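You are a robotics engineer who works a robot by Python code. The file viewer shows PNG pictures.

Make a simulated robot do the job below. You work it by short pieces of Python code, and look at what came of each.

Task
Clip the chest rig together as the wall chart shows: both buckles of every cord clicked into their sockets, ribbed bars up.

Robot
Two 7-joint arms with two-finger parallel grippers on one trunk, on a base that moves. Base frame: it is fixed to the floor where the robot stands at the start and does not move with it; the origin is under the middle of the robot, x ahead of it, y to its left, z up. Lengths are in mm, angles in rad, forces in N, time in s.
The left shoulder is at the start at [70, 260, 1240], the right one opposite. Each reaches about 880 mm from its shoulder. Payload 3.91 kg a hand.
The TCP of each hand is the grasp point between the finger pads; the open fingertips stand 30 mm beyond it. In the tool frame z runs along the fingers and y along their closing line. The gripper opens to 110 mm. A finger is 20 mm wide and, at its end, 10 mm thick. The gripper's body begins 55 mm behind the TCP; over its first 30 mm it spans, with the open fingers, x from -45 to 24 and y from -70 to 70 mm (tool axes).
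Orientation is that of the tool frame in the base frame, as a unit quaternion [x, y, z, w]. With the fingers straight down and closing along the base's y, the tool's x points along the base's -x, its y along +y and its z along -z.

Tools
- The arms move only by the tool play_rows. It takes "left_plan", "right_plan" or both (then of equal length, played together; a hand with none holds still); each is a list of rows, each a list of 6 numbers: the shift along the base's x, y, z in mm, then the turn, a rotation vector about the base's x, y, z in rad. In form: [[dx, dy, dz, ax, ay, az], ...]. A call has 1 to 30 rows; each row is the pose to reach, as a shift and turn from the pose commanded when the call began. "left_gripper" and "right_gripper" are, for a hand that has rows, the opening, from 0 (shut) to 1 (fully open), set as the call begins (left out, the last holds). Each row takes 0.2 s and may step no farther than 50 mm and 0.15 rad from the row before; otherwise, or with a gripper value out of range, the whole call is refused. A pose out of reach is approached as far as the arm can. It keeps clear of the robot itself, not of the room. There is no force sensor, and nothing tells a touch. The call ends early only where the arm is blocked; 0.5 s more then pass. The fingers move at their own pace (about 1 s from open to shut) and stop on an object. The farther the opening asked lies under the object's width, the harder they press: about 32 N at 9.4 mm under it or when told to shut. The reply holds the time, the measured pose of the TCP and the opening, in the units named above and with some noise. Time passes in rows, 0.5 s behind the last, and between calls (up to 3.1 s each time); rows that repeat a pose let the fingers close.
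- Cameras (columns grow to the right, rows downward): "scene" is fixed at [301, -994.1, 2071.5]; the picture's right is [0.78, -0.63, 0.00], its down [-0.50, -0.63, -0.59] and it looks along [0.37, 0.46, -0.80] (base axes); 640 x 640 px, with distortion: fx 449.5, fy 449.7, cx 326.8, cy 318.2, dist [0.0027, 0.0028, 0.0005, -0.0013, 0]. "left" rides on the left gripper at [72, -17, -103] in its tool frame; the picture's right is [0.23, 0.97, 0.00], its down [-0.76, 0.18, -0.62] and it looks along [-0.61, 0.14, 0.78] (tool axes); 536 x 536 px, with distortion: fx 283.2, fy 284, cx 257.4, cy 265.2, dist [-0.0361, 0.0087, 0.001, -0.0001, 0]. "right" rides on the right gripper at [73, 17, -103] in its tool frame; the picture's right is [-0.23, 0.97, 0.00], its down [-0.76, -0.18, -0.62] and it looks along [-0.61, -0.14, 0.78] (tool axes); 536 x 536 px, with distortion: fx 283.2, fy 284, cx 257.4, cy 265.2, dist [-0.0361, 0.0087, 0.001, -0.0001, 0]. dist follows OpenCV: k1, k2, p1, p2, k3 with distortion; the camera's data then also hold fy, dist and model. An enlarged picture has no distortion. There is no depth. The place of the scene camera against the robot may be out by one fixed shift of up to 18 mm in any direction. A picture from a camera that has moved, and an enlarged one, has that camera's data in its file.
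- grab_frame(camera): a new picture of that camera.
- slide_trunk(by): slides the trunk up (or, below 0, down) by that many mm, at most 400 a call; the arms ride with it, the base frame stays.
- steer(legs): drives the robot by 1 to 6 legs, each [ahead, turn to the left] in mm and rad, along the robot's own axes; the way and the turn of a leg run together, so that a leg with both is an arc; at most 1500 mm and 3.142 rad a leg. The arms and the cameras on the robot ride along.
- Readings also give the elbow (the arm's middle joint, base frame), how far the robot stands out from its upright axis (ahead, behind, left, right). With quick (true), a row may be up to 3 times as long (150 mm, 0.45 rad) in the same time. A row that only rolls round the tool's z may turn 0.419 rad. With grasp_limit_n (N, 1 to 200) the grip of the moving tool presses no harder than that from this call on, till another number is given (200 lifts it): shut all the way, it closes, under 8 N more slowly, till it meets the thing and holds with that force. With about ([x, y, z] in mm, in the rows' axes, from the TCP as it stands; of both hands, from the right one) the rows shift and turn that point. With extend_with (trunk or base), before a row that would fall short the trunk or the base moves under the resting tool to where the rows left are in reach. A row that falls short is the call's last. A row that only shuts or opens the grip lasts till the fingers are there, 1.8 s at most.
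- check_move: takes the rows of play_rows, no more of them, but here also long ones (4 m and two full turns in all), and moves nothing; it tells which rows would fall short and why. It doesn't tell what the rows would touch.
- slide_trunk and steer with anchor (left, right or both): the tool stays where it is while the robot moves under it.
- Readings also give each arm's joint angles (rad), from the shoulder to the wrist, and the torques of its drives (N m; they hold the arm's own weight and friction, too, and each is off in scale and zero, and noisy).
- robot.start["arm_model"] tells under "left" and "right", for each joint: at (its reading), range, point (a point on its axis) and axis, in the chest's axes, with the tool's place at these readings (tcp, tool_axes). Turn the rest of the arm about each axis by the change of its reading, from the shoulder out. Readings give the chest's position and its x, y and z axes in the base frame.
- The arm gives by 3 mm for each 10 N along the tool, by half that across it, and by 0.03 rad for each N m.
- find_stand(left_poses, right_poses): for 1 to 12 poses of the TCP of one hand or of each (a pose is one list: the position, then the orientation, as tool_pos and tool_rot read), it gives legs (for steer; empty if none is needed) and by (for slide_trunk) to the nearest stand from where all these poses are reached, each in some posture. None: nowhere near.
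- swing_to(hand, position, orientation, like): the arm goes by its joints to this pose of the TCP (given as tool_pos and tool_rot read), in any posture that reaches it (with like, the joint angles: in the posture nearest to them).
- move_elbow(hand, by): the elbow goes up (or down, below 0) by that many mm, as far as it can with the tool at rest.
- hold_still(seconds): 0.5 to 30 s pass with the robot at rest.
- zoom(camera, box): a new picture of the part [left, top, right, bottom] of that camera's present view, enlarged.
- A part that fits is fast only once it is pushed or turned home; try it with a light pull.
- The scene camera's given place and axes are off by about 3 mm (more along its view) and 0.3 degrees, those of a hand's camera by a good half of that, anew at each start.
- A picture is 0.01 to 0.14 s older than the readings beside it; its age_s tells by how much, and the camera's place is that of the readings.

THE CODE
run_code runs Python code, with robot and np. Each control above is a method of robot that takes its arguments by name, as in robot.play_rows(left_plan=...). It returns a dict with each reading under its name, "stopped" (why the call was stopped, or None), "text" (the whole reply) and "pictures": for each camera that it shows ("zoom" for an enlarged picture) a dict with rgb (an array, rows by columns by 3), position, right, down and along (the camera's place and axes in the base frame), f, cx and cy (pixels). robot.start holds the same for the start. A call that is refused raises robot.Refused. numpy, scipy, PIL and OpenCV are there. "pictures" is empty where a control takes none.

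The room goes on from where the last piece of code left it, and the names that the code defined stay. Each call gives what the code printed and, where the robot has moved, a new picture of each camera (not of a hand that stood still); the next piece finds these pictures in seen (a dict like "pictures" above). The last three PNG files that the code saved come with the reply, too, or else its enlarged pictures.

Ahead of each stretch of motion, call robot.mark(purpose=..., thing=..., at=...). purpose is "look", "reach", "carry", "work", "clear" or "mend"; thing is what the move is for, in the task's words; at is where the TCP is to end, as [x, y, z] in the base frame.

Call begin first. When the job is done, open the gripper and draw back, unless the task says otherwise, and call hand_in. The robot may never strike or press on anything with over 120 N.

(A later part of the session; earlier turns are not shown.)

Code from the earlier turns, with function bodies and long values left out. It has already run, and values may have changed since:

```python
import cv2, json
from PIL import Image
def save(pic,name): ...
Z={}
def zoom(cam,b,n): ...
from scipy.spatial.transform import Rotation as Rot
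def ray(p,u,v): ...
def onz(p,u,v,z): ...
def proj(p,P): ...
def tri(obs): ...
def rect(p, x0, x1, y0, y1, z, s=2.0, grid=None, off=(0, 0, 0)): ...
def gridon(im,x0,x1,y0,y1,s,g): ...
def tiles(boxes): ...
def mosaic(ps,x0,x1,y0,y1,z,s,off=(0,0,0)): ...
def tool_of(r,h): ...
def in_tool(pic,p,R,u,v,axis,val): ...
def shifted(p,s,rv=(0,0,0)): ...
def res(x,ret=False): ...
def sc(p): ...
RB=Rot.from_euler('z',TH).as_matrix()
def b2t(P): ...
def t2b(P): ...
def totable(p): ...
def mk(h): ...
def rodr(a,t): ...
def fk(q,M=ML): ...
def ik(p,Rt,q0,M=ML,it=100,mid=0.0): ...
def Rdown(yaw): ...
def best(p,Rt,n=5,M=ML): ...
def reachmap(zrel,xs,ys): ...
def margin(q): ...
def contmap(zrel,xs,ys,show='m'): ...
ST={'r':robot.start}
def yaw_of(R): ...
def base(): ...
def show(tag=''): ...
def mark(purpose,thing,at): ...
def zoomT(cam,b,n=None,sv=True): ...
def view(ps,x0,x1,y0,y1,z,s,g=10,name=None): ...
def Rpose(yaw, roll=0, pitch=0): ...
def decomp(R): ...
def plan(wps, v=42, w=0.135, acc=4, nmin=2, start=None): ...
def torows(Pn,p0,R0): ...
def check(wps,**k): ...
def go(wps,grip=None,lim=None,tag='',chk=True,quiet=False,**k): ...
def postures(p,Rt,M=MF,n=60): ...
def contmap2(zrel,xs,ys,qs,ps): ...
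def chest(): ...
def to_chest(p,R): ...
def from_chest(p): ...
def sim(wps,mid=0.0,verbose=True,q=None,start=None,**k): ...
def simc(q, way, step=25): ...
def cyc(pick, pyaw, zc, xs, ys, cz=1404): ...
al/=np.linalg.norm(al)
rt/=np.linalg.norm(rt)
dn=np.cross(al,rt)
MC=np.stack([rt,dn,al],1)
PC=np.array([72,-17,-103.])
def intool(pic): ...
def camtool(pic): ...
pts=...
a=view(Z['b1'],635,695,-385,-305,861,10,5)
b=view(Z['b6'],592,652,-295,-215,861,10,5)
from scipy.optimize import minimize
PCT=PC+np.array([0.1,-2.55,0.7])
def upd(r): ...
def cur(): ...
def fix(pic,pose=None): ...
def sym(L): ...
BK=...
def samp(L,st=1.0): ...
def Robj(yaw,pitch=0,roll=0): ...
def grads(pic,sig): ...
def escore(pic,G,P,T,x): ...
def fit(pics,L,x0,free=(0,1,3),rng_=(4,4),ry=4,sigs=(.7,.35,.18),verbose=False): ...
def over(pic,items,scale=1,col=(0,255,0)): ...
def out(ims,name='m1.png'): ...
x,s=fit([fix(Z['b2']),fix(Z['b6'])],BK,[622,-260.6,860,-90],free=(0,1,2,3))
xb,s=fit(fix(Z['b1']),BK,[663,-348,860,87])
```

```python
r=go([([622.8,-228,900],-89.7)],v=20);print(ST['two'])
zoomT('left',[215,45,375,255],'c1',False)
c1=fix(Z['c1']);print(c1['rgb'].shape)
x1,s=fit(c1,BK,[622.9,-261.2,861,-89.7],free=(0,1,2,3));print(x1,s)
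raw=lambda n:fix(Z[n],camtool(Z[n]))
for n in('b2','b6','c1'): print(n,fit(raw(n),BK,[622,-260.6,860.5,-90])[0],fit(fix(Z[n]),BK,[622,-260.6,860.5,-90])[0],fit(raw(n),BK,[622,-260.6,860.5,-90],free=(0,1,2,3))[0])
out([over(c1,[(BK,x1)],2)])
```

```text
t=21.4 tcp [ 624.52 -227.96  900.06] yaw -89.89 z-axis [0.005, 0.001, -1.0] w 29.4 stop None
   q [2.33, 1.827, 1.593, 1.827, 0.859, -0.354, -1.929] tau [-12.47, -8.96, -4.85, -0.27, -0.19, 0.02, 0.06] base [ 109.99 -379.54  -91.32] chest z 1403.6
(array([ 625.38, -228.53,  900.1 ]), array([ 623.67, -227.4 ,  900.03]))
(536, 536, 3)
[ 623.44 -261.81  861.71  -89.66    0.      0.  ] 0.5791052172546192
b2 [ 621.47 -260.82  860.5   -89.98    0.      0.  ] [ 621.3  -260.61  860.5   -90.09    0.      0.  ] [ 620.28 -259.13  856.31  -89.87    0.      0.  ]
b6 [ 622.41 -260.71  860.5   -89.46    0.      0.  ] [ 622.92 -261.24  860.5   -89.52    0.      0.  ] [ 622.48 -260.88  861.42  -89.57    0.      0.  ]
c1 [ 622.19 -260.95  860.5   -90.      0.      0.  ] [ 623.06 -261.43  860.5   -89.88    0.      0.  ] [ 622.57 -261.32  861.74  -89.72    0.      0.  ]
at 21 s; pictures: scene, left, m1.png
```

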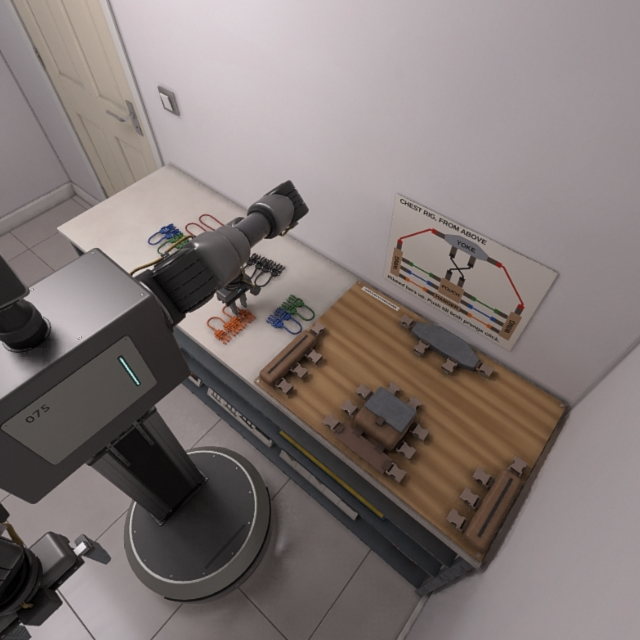

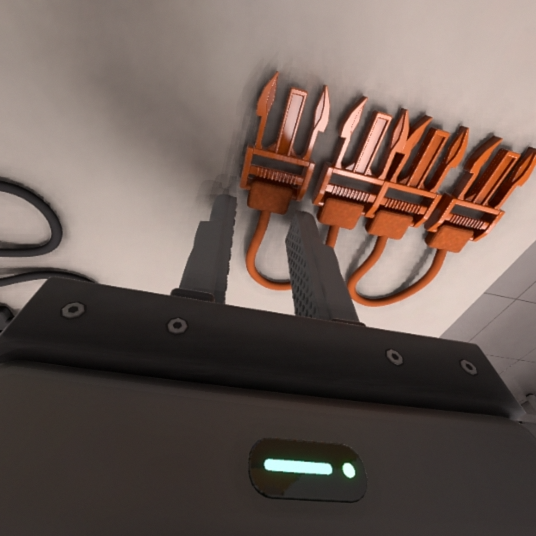

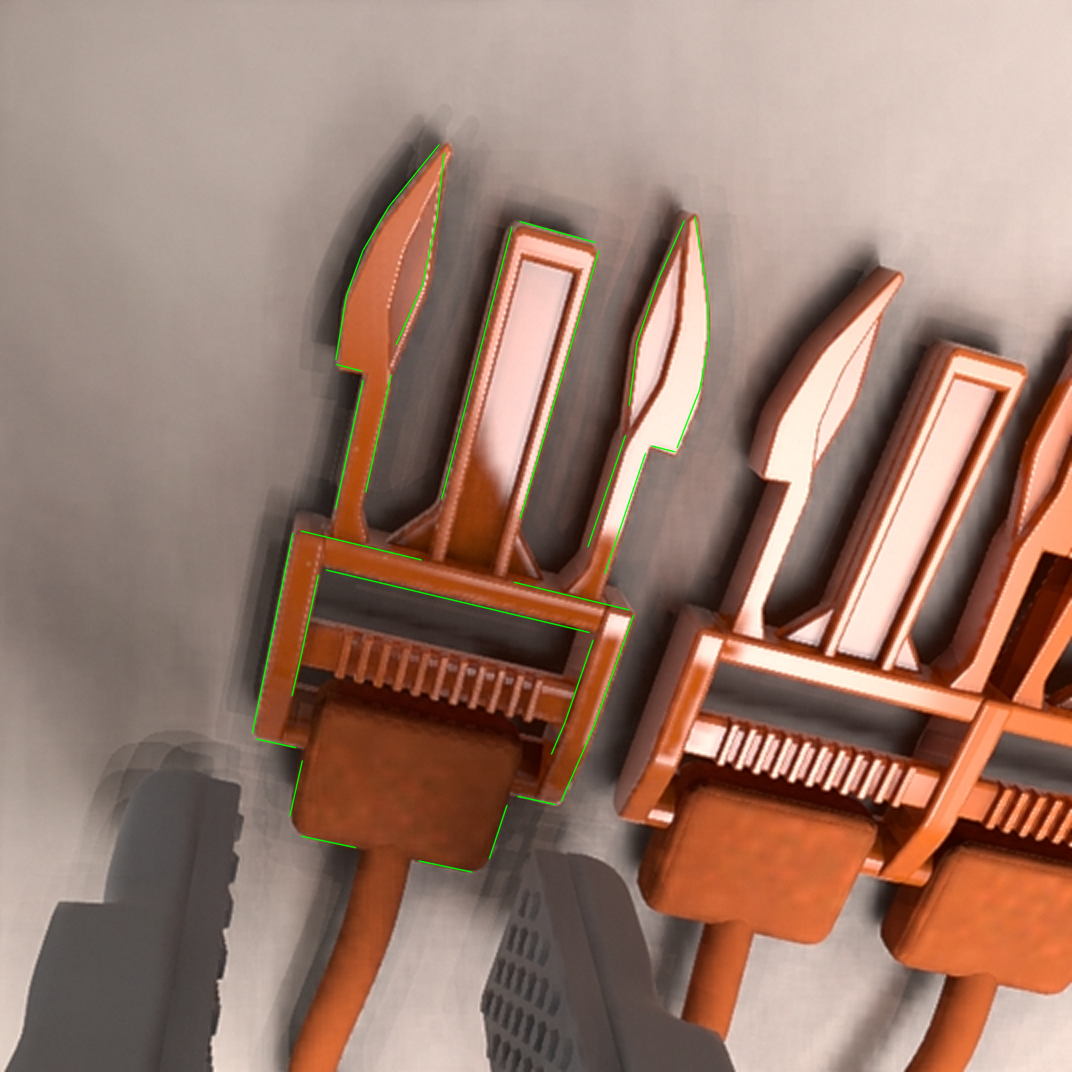

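```python
def upd(r):
    if 'left_tool_pos' in r:
        ST['r']=r
        pic=r['pictures'].get('left') or robot.grab_frame(camera='left')['pictures']['left']
        ST['pose']=camtool(pic);ST['pic']=pic
    return r
upd(ST['r'])
for n in Z:
    if 'tool' in Z[n] and n!='a8': Z[n]['tool']=camtool(Z[n])
r=go([([622.5,-227.9,886.3],-89.7)],v=12)
zoomT('left',[205,50,375,250],'c2',False)
x2,s=fit(fix(Z['c2']),BK,[622.5,-261.2,861.5,-89.7],free=(0,1,2,3));print(x2,s)
out([over(fix(Z['c2']),[(BK,x2)],2)])
```

```text
t=22.4 tcp [ 624.07 -227.18  890.47] yaw -89.99 z-axis [-0.0, 0.004, -1.0] w 29.7 stop None
   q [2.349, 1.841, 1.6, 1.792, 0.822, -0.342, -1.904] tau [-9.67, -7.66, -3.18, 0.31, -0.4, 0.8, 0.06] base [ 109.99 -379.54  -91.32] chest z 1403.7
[ 622.58 -261.    862.66  -89.8     0.      0.  ] 0.5676210829982385
at 22 s; pictures: scene, left, m1.png
```

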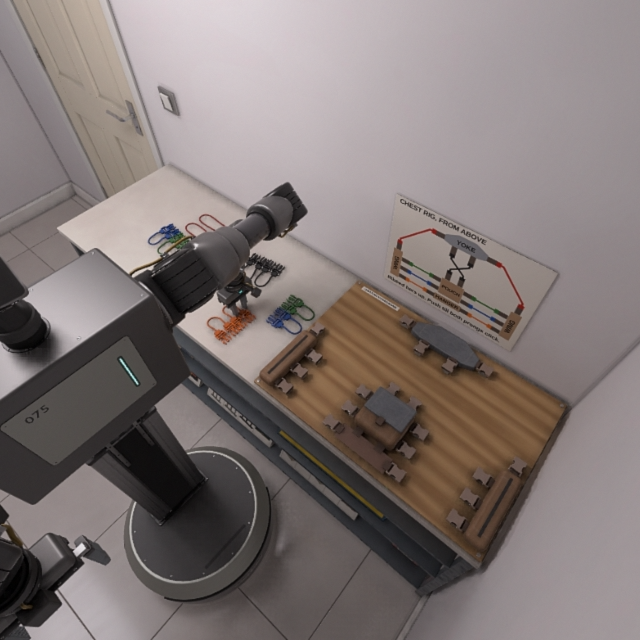

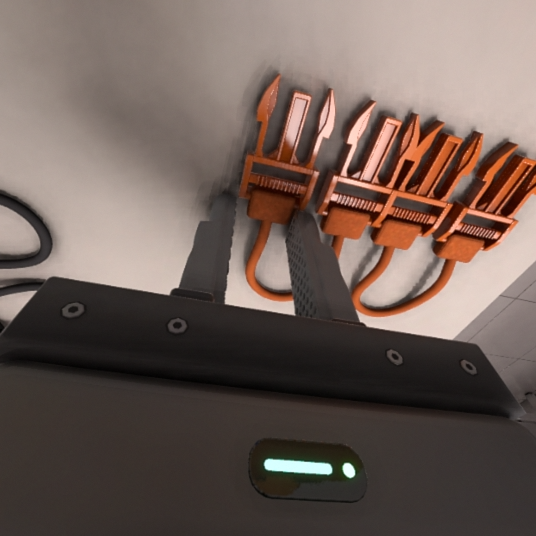

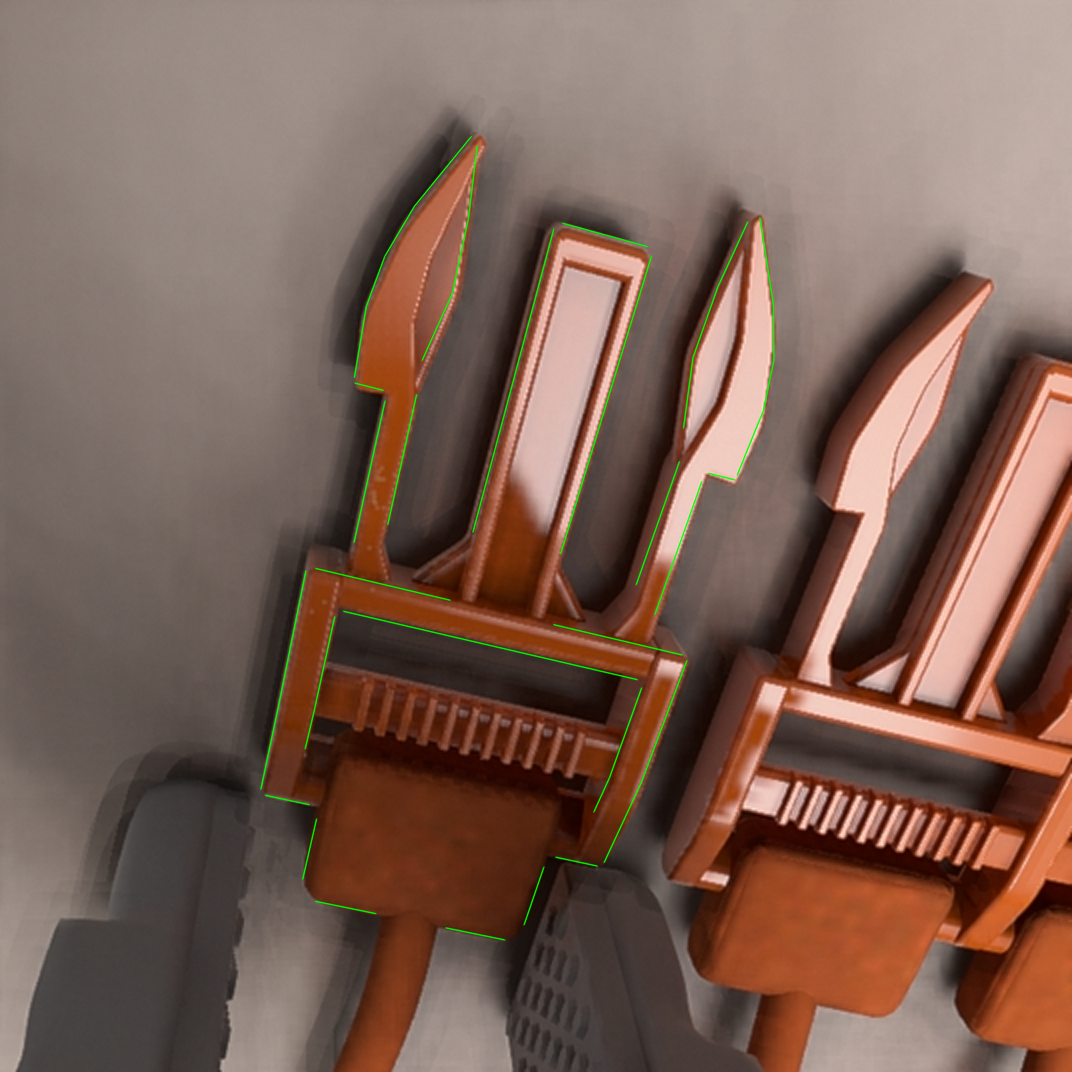

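```python
zoomT('scene',[200,275,270,345],'d1');zoomT('left',[200,160,290,250],'d2');zoomT('left',[265,180,355,270],'d3')
print(ST['r']['left_tool_pos'],b2t(ST['r']['left_tool_pos']))
```

```text
[657.0, -101.5, 890.6] [ 624.46 -228.04  890.6 ]
at 22 s; pictures: d1.png, d2.png, d3.png
```

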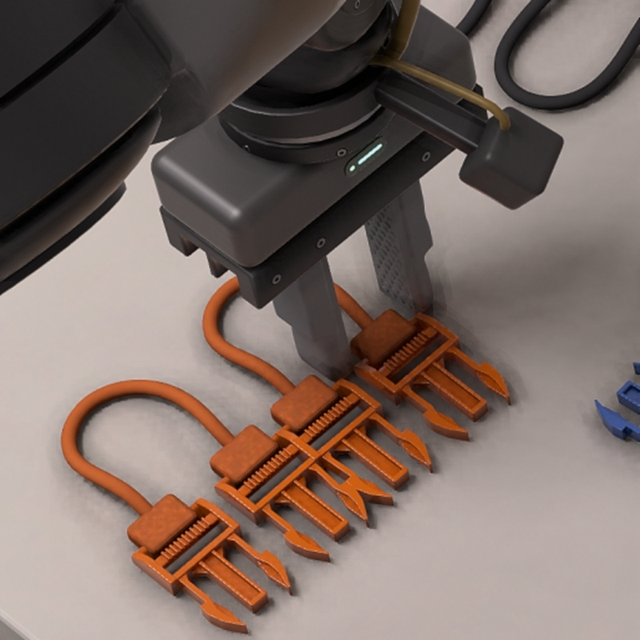

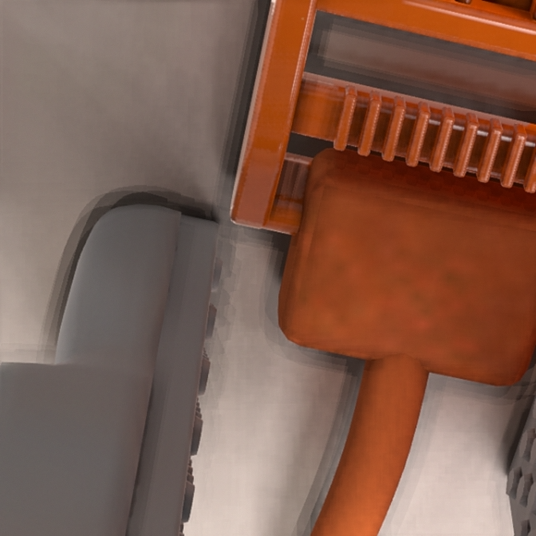

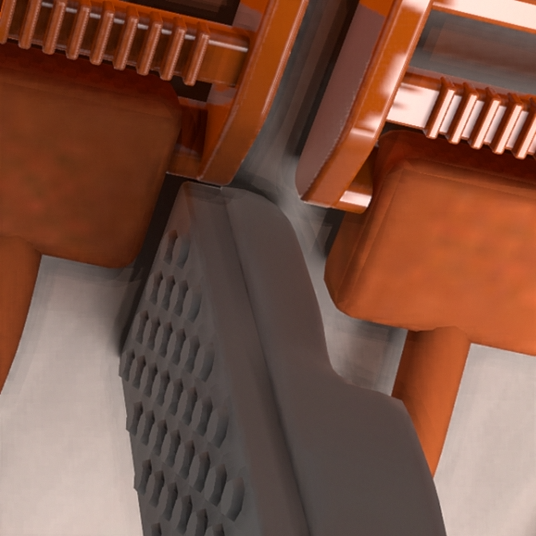

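```python
zoomT('left',[320,130,536,290],'d4',False);zoomT('left',[300,90,440,250],'d5',False)
def rectf(p,xc,yc,z,hw,s=10):
    im,m=rect(p,xc-hw[0],xc+hw[0],yc-hw[1],yc+hw[1],z,s);return im,m
def shift_between(pa,pb,xc,yc,z,hw,s=10,sr=3):
    A,_=rectf(pa,xc,yc,z,hw,s);B,_=rectf(pb,xc,yc,z,(hw[0]+sr,hw[1]+sr),s)
    f=lambda I:(lambda g:cv2.GaussianBlur(g,(0,0),1.2)-cv2.GaussianBlur(g,(0,0),8))(I.astype(np.float32).mean(2))
    c=cv2.matchTemplate(f(B),f(A),cv2.TM_CCOEFF_NORMED);i,j=np.unravel_index(c.argmax(),c.shape)
    i=min(max(i,1),c.shape[0]-2);j=min(max(j,1),c.shape[1]-2)
    di=.5*(c[i-1,j]-c[i+1,j])/(c[i-1,j]-2*c[i,j]+c[i+1,j]);dj=.5*(c[i,j-1]-c[i,j+1])/(c[i,j-1]-2*c[i,j]+c[i,j+1])
    return np.array([-(i+di)/s+sr,-(j+dj)/s+sr,c.max()])
F=lambda n:fix(Z[n])
for z in(860,864,868):
    print(z)
    for nm,a,b,xc,yc,hw in[('tongue1','b6','c2',622.5,-284,(5,6)),('tongue2','b8','d5',582,-284,(5,6)),('tongue4','b8','d4',513,-284,(5,6)),('rib1','b6','c2',622.5,-250,(13,3)),('rib2','b8','d5',582,-250,(13,3)),('rib4','b8','d4',513,-250,(13,3)),('tongue1 b2','b2','b6',622.5,-284,(5,6)),('rib1 b2','b2','b6',622.5,-250,(13,3))]:
        print('  ',nm,shift_between(F(a),F(b),xc,yc,z,hw))
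a=gridon(mosaic([F('b8'),F('b6')],490,645,-300,-220,866,5),490,645,-300,-220,5,10);b=gridon(mosaic([F('d4'),F('d5'),F('c2')],490,645,-300,-220,866,5),490,645,-300,-220,5,10);out([a,b])
```

```text
860
   tongue1 [-0.31  0.19  0.86]
   tongue2 [-0.9   0.3   0.82]
   tongue4 [-1.82  0.36  0.71]
   rib1 [-0.55  0.92  0.75]
   rib2 [2.58 1.23 0.59]
   rib4 [-3.01  1.24  0.86]
   tongue1 b2 [ 0.96 -0.57  0.74]
   rib1 b2 [ 1.67 -1.59  0.42]
864
   tongue1 [-0.06 -0.    0.88]
   tongue2 [-0.29  0.11  0.85]
   tongue4 [-0.65  0.2   0.77]
   rib1 [-0.28  0.54  0.71]
   rib2 [-0.87  0.86  0.54]
   rib4 [-1.74  0.84  0.91]
   tongue1 b2 [0.24 0.37 0.79]
   rib1 b2 [0.92 0.16 0.56]
868
   tongue1 [ 0.19 -0.2   0.89]
   tongue2 [ 0.34 -0.08  0.78]
   tongue4 [0.64 0.03 0.66]
   rib1 [-0.01  0.04  0.85]
   rib2 [-0.19  0.27  0.57]
   rib4 [-0.43  0.26  0.94]
   tongue1 b2 [-0.47  1.29  0.85]
   rib1 b2 [0.23 0.85 0.57]
at 22 s; pictures: m1.png
```

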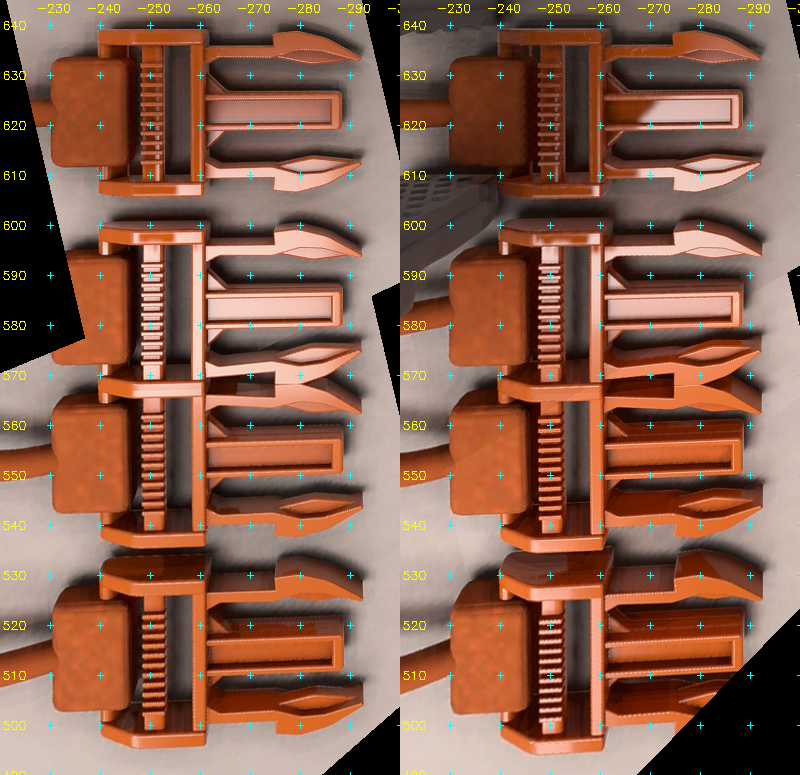

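```python
def depth(pa,pb,xc,yc,hw,zs=np.arange(858,876,.25),s=10,off=None):
    f=lambda I:(lambda g:cv2.GaussianBlur(g,(0,0),1.2)-cv2.GaussianBlur(g,(0,0),8))(I.astype(np.float32).mean(2))
    cs=[]
    for z in zs:
        o=np.array(pa['position']);P=np.array([xc,yc,866.]);P=o+(P-o)*(z-o[2])/(P[2]-o[2])
        A,_=rectf(pa,P[0],P[1],z,hw,s);B,_=rectf(pb,P[0],P[1],z,hw,s);h=min(A.shape[0],B.shape[0]);A=f(A).ravel();B=f(B).ravel()
        cs.append(np.corrcoef(A,B)[0,1])
    i=int(np.argmax(cs));return zs[i],round(cs[i],2)
for nm,xc,yc,hw in[('tab',515,-237,(6,4)),('rib',513,-250,(8,2)),('bar',513,-259.5,(12,2)),('tongue root',514.5,-267,(4,3)),('tongue mid',514.5,-276,(4,3)),('tongue tip',514.5,-285,(4,3)),('barb',503,-276,(4,3)),('prong',504,-284,(4,3)),('tip',505,-290,(3,3))]:
    print(nm,depth(F('b8'),F('d4'),xc,yc,hw),depth(F('b8'),F('d4'),xc+39.5,yc,hw),depth(F('b4'),F('d4'),xc,yc,hw),depth(F('b2'),F('d5'),xc+68.5,yc,hw))
zoomT('left',[440,130,536,270],'d6');
```

```text
tab (np.float64(868.5), np.float64(0.94)) (np.float64(868.75), np.float64(0.91)) (np.float64(869.25), np.float64(0.16)) (np.float64(875.75), np.float64(0.39))
rib (np.float64(869.25), np.float64(0.96)) (np.float64(869.25), np.float64(0.92)) (np.float64(870.5), np.float64(0.83)) (np.float64(871.75), np.float64(0.75))
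bar (np.float64(869.0), np.float64(0.89)) (np.float64(869.0), np.float64(0.9)) (np.float64(858.0), np.float64(0.83)) (np.float64(858.0), np.float64(0.88))
tongue root (np.float64(867.0), np.float64(0.91)) (np.float64(866.75), np.float64(0.92)) (np.float64(868.0), np.float64(0.88)) (np.float64(869.0), np.float64(0.92))
tongue mid (np.float64(866.5), np.float64(0.92)) (np.float64(866.25), np.float64(0.93)) (np.float64(867.5), np.float64(0.87)) (np.float64(868.25), np.float64(0.94))
tongue tip (np.float64(866.0), np.float64(0.9)) (np.float64(865.75), np.float64(0.89)) (np.float64(867.0), np.float64(0.6)) (np.float64(865.5), np.float64(0.69))
barb (np.float64(866.25), np.float64(0.37)) (np.float64(866.0), np.float64(0.65)) (np.float64(868.0), np.float64(0.35)) (np.float64(868.0), np.float64(0.5))
numpy/lib/_function_base_impl.py:3065: RuntimeWarning: invalid value encountered in divide
  c /= stddev[:, None]
numpy/lib/_function_base_impl.py:3066: RuntimeWarning: invalid value encountered in divide
  c /= stddev[None, :]
prong (np.float64(864.25), np.float64(0.26)) (np.float64(865.5), np.float64(0.72)) (np.float64(873.0), np.float64(nan)) (np.float64(865.25), np.float64(0.57))
tip (np.float64(858.0), np.float64(nan)) (np.float64(865.5), np.float64(0.82)) (np.float64(862.25), np.float64(nan)) (np.float64(869.0), np.float64(0.34))
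at 22 s; pictures: d6.png
```

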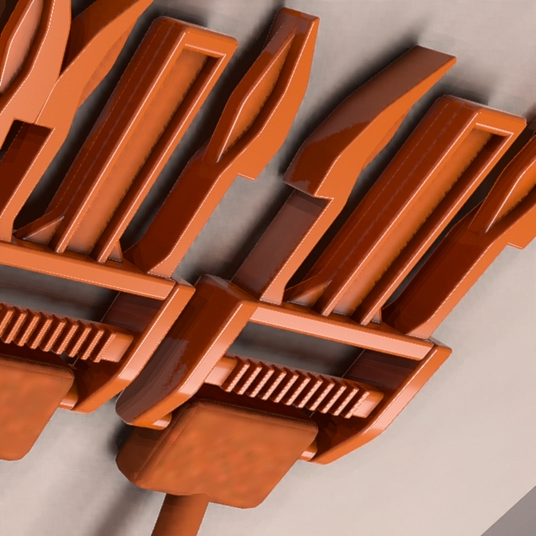

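```python
def sideview(p,o,e1,s0,s1,z0,z1,s=14,g=5):
    S=s0+(np.arange(int((s1-s0)*s))+.5)/s;Zs=z1-(np.arange(int((z1-z0)*s))+.5)/s
    ZZ,SS=np.meshgrid(Zs,S,indexing='ij');P=np.array([o[0],o[1],0])+SS[...,None]*np.array([e1[0],e1[1],0.])+ZZ[...,None]*np.array([0,0,1.])
    uv=proj(p,P.reshape(-1,3)).reshape(*SS.shape,2).astype(np.float32);im=cv2.remap(p['rgb'],uv[...,0],uv[...,1],cv2.INTER_CUBIC)
    for z in np.arange(np.ceil(z0/2)*2,z1,2):
        r=int((z1-z)*s);cv2.putText(im,str(int(z)),(2,r+4),0,0.4,(255,255,0),1)
        for a in np.arange(np.ceil(s0/g)*g,s1,g): cv2.drawMarker(im,(int((a-s0)*s),r),(0,255,255),cv2.MARKER_CROSS,4,1)
    for a in np.arange(np.ceil(s0/g)*g,s1,g): cv2.putText(im,str(int(a)),(int((a-s0)*s)-8,10),0,0.4,(255,255,0),1)
    return im
ims=[sideview(F('d6'),(X,-261),(0,-1),-35,35,854,875) for X in(530.7,527.3,518.0)]
Image.fromarray(np.vstack(ims)).save('m1.png')
a=gridon(rect(F('d6'),492,540,-298,-222,867,14)[0],492,540,-298,-222,14,5);Image.fromarray(a).save('m2.png')
```

```text
at 22 s; pictures: m1.png, m2.png
```

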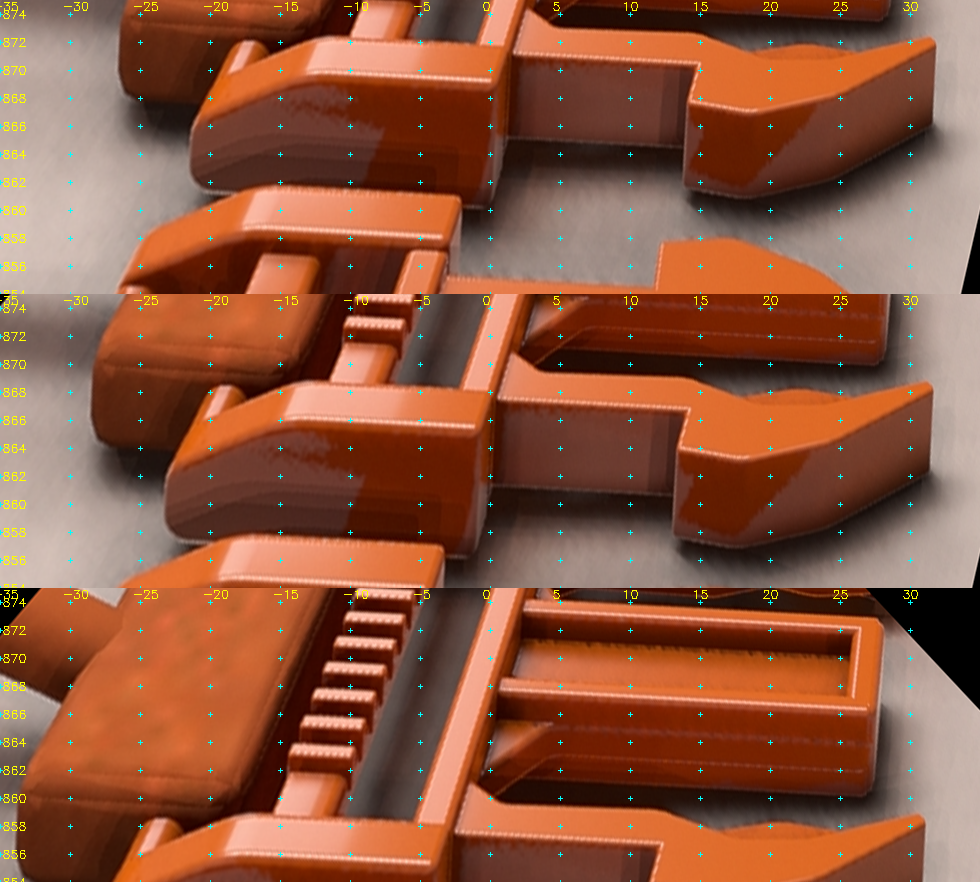

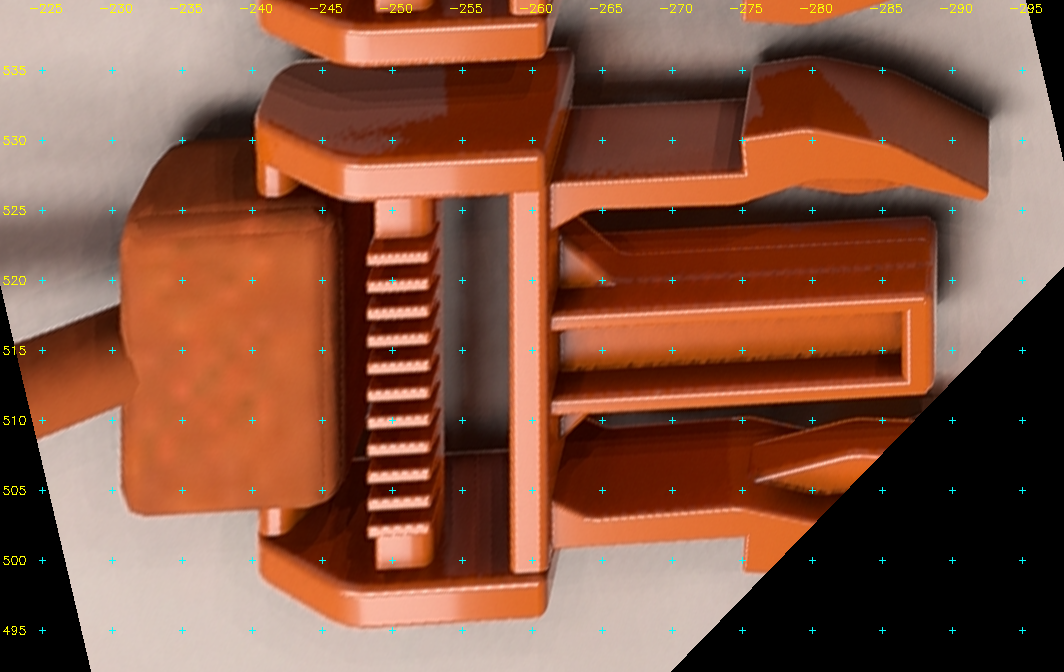

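```python
zoomT('left',[245,62,345,162],'e1',False);zoomT('left',[232,135,332,235],'e2',False)
def objview(ps,x,zl,s0,s1,y0,y1,s=14,g=2):
    # view in object frame: right = +s, up = +y
    S=s0+(np.arange(int((s1-s0)*s))+.5)/s;Y=y1-(np.arange(int((y1-y0)*s))+.5)/s
    YY,SS=np.meshgrid(Y,S,indexing='ij');P=np.stack([SS,YY,np.full_like(SS,zl)],-1).reshape(-1,3)@Robj(*x[3:6]).T+x[:3];im=None
    for p in ps:
        uv=proj(p,P).reshape(*SS.shape,2).astype(np.float32);a=cv2.remap(p['rgb'],uv[...,0],uv[...,1],cv2.INTER_CUBIC);h,w=p['rgb'].shape[:2]
        m=(uv[...,0]>1)&(uv[...,0]<w-2)&(uv[...,1]>1)&(uv[...,1]<h-2)
        if im is None:im=a
        else:im[m]=a[m]
    if g:
      for y in np.arange(np.ceil(y0/g)*g,y1,g):
        r=int((y1-y)*s);cv2.putText(im,str(int(y)),(2,r+4),0,0.4,(255,255,0),1)
        for a in np.arange(np.ceil(s0/g)*g,s1,g): im[max(r-1,0):r+1,max(int((a-s0)*s)-1,0):int((a-s0)*s)+1]=(0,255,255)
      for a in np.arange(np.ceil(s0/g)*g,s1,g): cv2.putText(im,str(int(a)),(int((a-s0)*s)-6,10),0,0.35,(255,255,0),1)
    return im
xg=np.array([622.8,-261.6,864.7,-89.8,-3.2,0])
Image.fromarray(objview([F('c2'),F('e1')],xg,3,-2,34,-19,19,s=25)).save('m1.png')
Image.fromarray(objview([F('c2'),F('e2')],xg,4.6,-36,4,-19,19,s=25)).save('m2.png')
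```

```text
at 22 s; pictures: m1.png, m2.png
```

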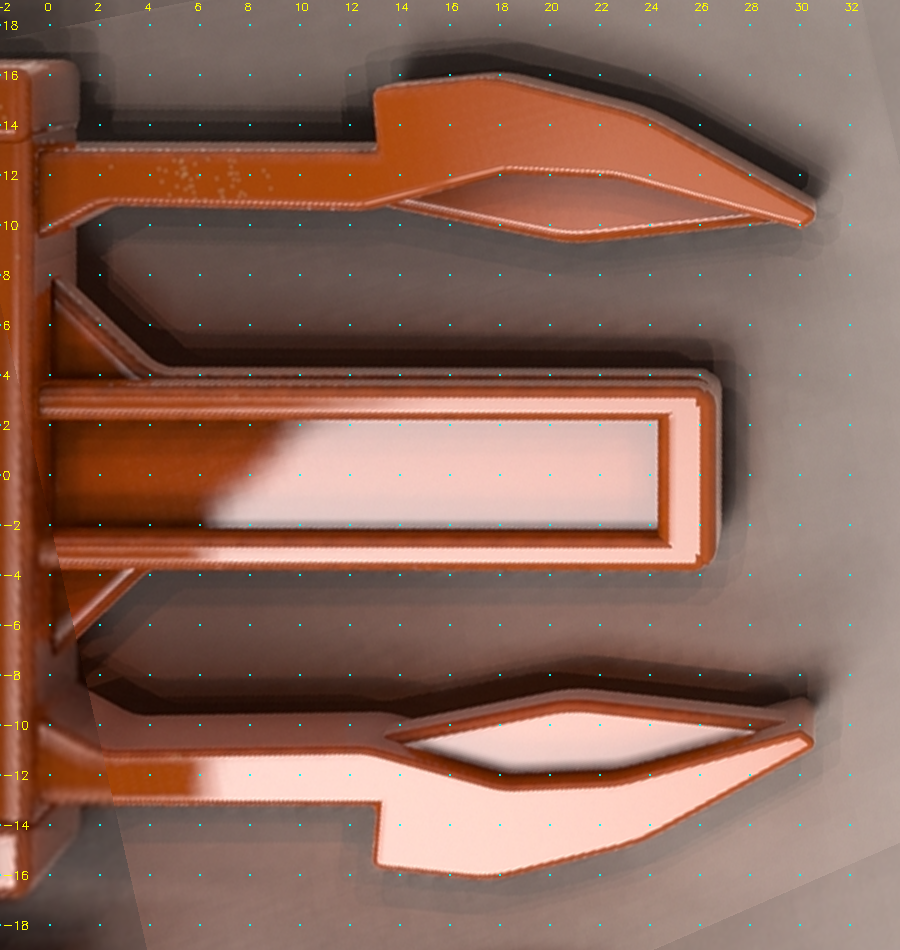

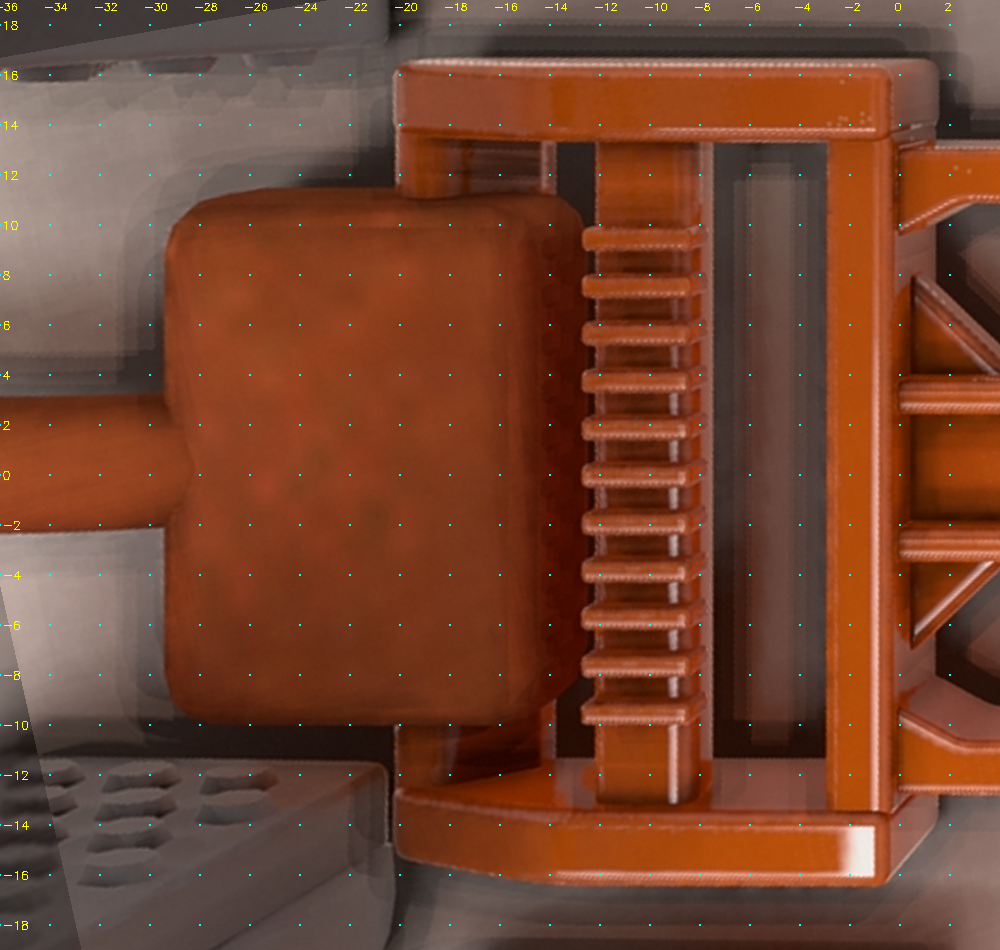

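```python
BK=sym([[(-1,16.45,4.3),(-13,16.45,4.3)],[(-15,16.4,3.5),(-21,16.4,1.3)],[(-3.5,13.45,4.5),(-13,13.45,4.5)],[(-0.4,4.5,4.5),(-0.4,16,4.5)],[(-2.9,0,4.6),(-2.9,13,4.6)],
 [(5,3.7,2.4),(26,3.7,2.4)],[(26.6,0,2.4),(26.6,3.2,2.4)],[(2,13.0,3),(12.7,13.0,3)],[(3,10.9,3),(12,10.9,3)],[(13.05,13.3,3),(13.05,15.3,3)],
 [(13.3,15.55,3),(18,16.05,3),(23.7,14.5,3),(30.3,10.75,3)],[(14,11.2,3),(18.2,12.3,3),(22.6,12.2,3),(29.8,10.15,3)],[(-21.6,12,1.3),(-21.6,16,1.3)],[(-23,10.6,2.3),(-29,10.6,2.3)],[(-30.7,3.5,2.3),(-30.7,9,2.3)]])
for n in('c2','c1','b6'): print(n,fit(F(n),BK,xg,free=(0,1,2,3,4,5),rng_=None,sigs=(.3,.15)),fit(F(n),BK,xg,free=(0,1,3),rng_=None,sigs=(.3,.15))[0])
def rel(steps,grip=None,lim=None,tag='',quiet=False):
    # steps: cumulative table-frame shifts (and turns in deg) from the commanded pose
    rows=[[float(v) for v in np.r_[t2b(s[:3]),t2b(np.radians(s[3:6])) if len(s)>3 else np.zeros(3)]] for s in np.array(steps,float)]
    kw={}
    if grip is not None: kw['left_gripper']=grip/110
    if lim is not None: kw['grasp_limit_n']=lim
    r=upd(robot.play_rows(left_plan=rows,**kw))
    if r['stopped']:print(r['text'])
    if not quiet:show(tag)
    return r
rel([[-.3,-1,5.0]]);
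rel([[0,0,0]],grip=0);
zoomT('left',[205,50,375,250],'f1',False)
x,s=fit(F('f1'),BK,xg,free=(0,1,2,3,4,5),rng_=(2,2),sigs=(.5,.3,.15));print(x,s)
out([over(F('f1'),[(BK,x)],2)])
```

```text
c2 (array([ 622.83, -261.63,  864.73,  -89.97,   -2.46,   -0.34]), np.float64(0.5780712549194964)) [ 622.7  -261.59  864.7   -89.71   -3.2     0.  ]
c1 (array([ 622.85, -262.01,  864.16,  -89.95,   -2.54,    0.45]), np.float64(0.6093745591286966)) [ 622.96 -262.17  864.7   -89.88   -3.2     0.  ]
b6 (array([ 622.71, -261.57,  864.9 ,  -89.76,   -2.73,   -0.  ]), np.float64(0.6337689771144341)) [ 622.7  -261.53  864.7   -89.84   -3.2     0.  ]
 t=23.1 tcp [ 623.28 -228.23  891.26] yaw -89.95 z-axis [-0.006, 0.003, -1.0] w 29.3 stop None
   q [2.349, 1.838, 1.6, 1.803, 0.824, -0.342, -1.909] tau [-12.15, -9.72, -5.01, 0.56, -0.13, 0.2, 0.01] base [ 109.99 -379.54  -91.32] chest z 1403.1
 t=23.6 tcp [ 622.82 -228.88  892.76] yaw -89.97 z-axis [-0.006, 0.002, -1.0] w 21.1 stop None
   q [2.347, 1.834, 1.599, 1.806, 0.826, -0.342, -1.909] tau [-13.17, -9.45, -4.74, -0.11, -0.2, 0.15, 0.02] base [ 109.99 -379.54  -91.32] chest z 1403.3
[ 622.89 -261.57  865.18  -90.04   -2.37   -0.68] 0.5840187403623419
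at 24 s; pictures: scene, left, m1.png
```

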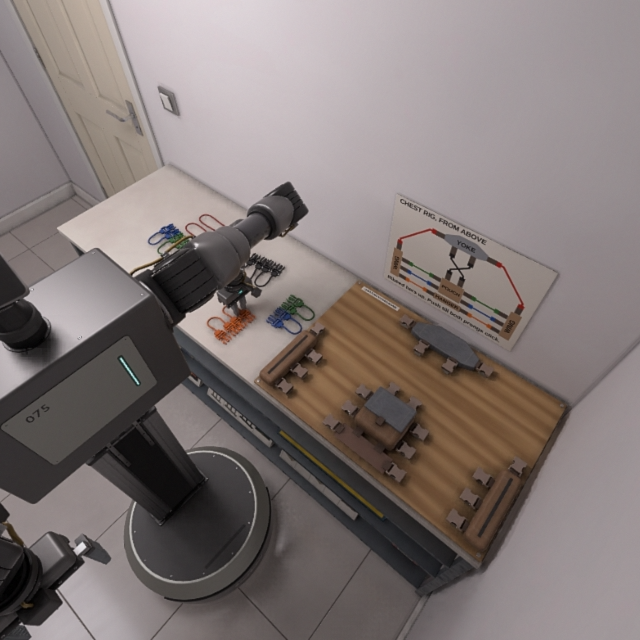

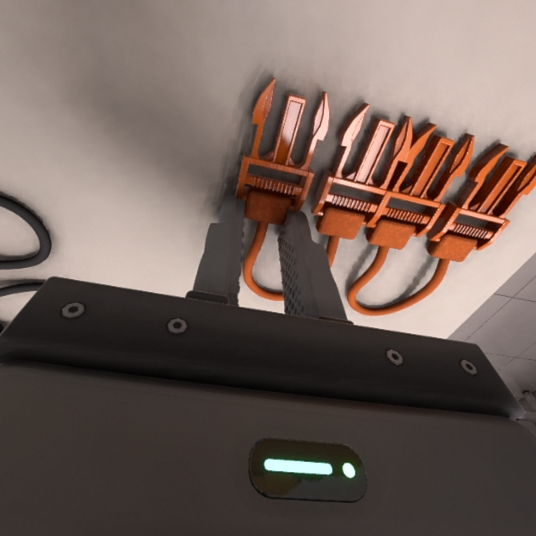

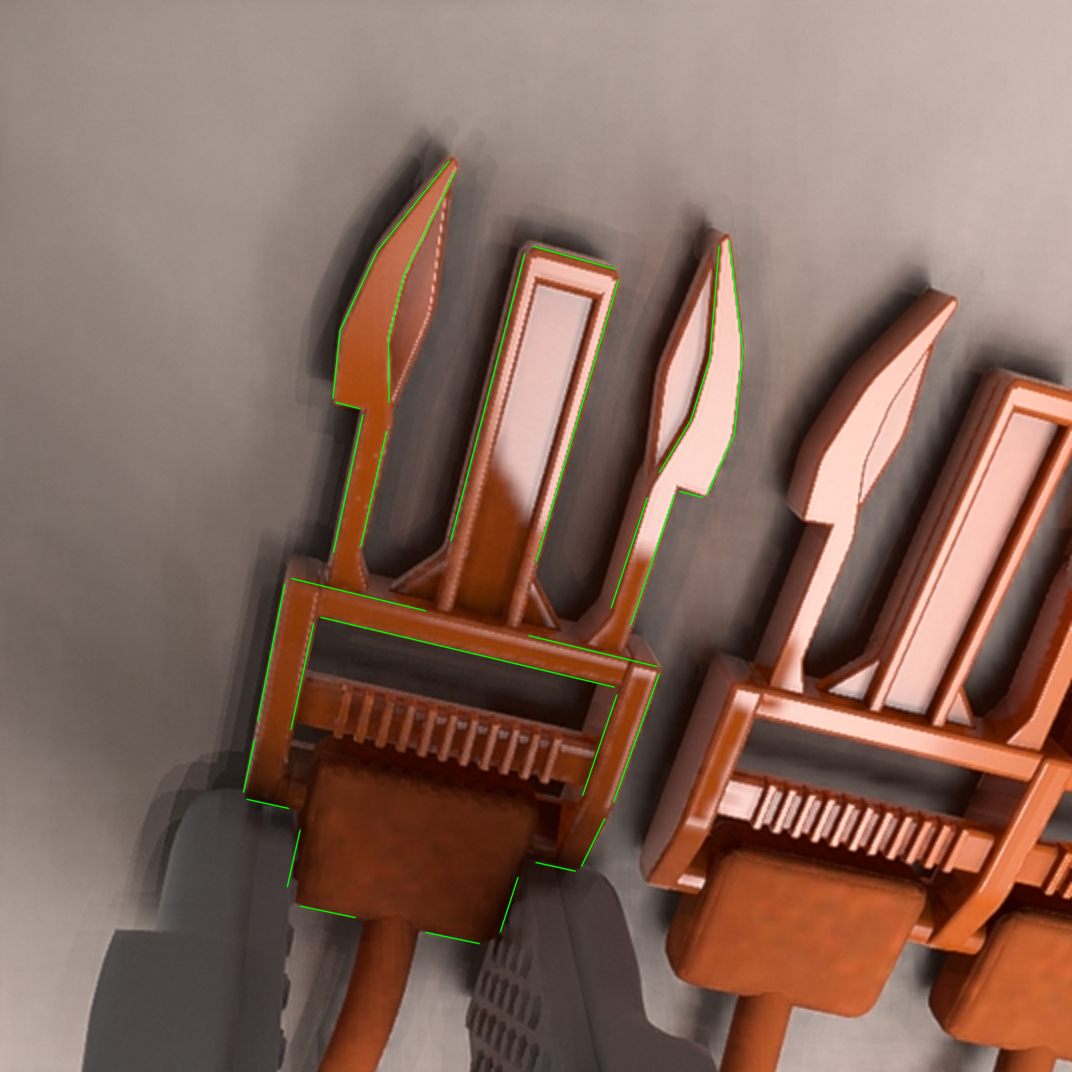

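```python
def inhand(x,pose=None):
    p,R=cur() if pose is None else pose;return R.T@(x[:3]-p),R.T@Robj(*x[3:6])
H0=inhand(x);print(H0)
mark('carry','orange cord, first buckle to the hanger',[500,-669,919])
W=[([625,-228,935],-90),([665,-228,1020],-92),([740,-240,1105],-100)]
r=go(W,v=36)
zoomT('scene',[180,220,340,380],'g1');zoomT('left',[205,50,375,250],'g2')
```

```text
(array([32.75, -0.22, 27.51]), array([[ 1.  ,  0.  ,  0.04],
       [ 0.  , -1.  , -0.01],
       [ 0.04,  0.01, -1.  ]]))
 t=26.2 tcp [ 740.06 -240.32 1105.42] yaw -99.69 z-axis [0.002, 0.0, -1.0] w 21.0 stop None
   q [2.005, 1.466, 1.318, 1.862, 1.386, -0.01, -1.908] tau [-8.19, -6.18, -6.97, -1.36, 0.01, 0.02, -0.06] base [ 109.99 -379.54  -91.32] chest z 1403.3
at 29 s; pictures: scene, left, g1.png, g2.png
```

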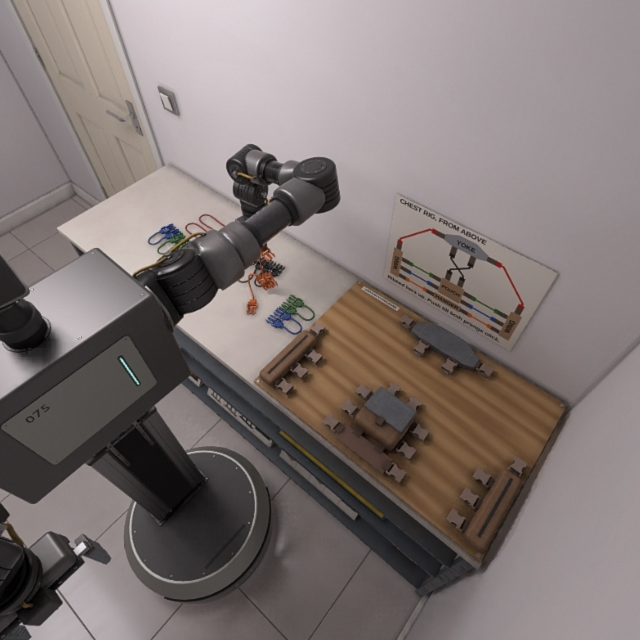

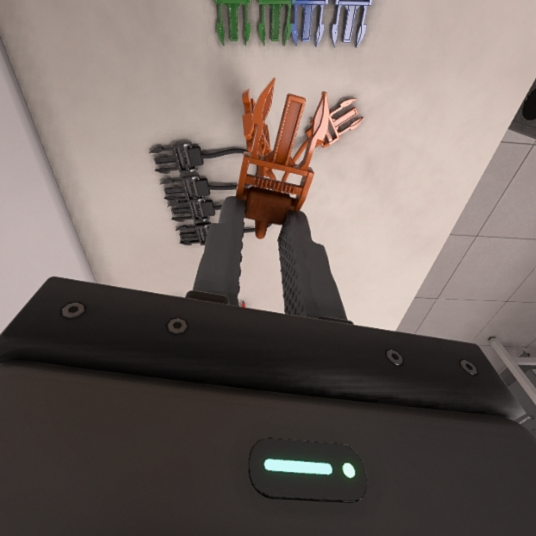

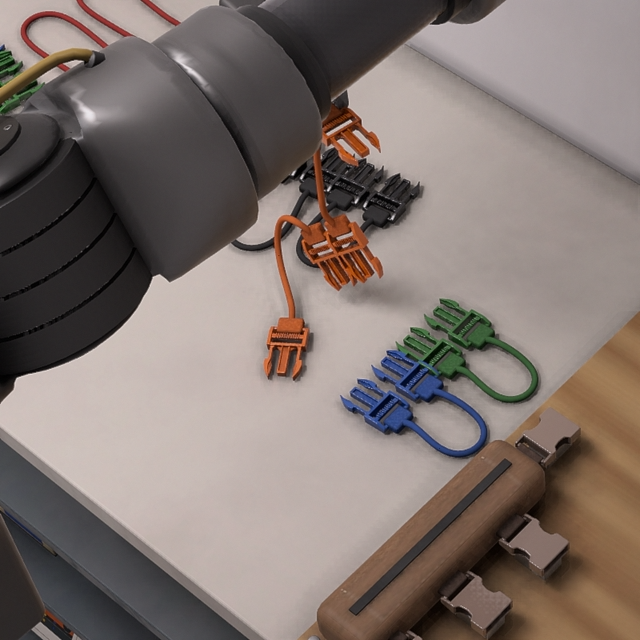

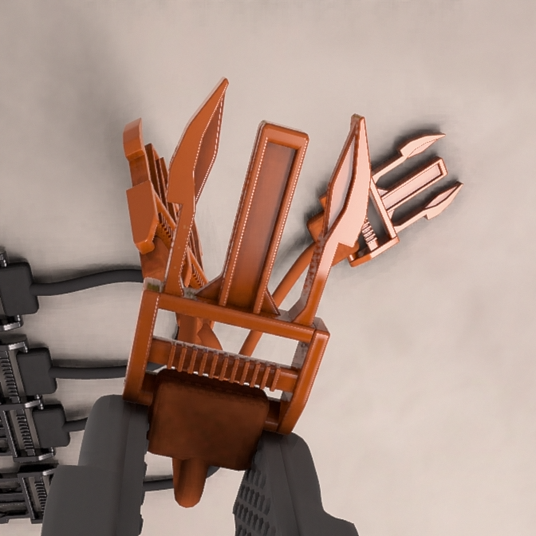

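```python
zoomT('scene',[235,255,295,315],'g3');zoomT('left',[222,80,312,185],'g4')
a=view([Z['b3'],Z['b1']],640,800,-400,-300,867,6,10) if False else None
im=gridon(mosaic([F('b3')],680,760,-385,-305,868,12),680,760,-385,-305,12,5);out([im])
```

```text
at 30 s; pictures: g3.png, g4.png, m1.png
```

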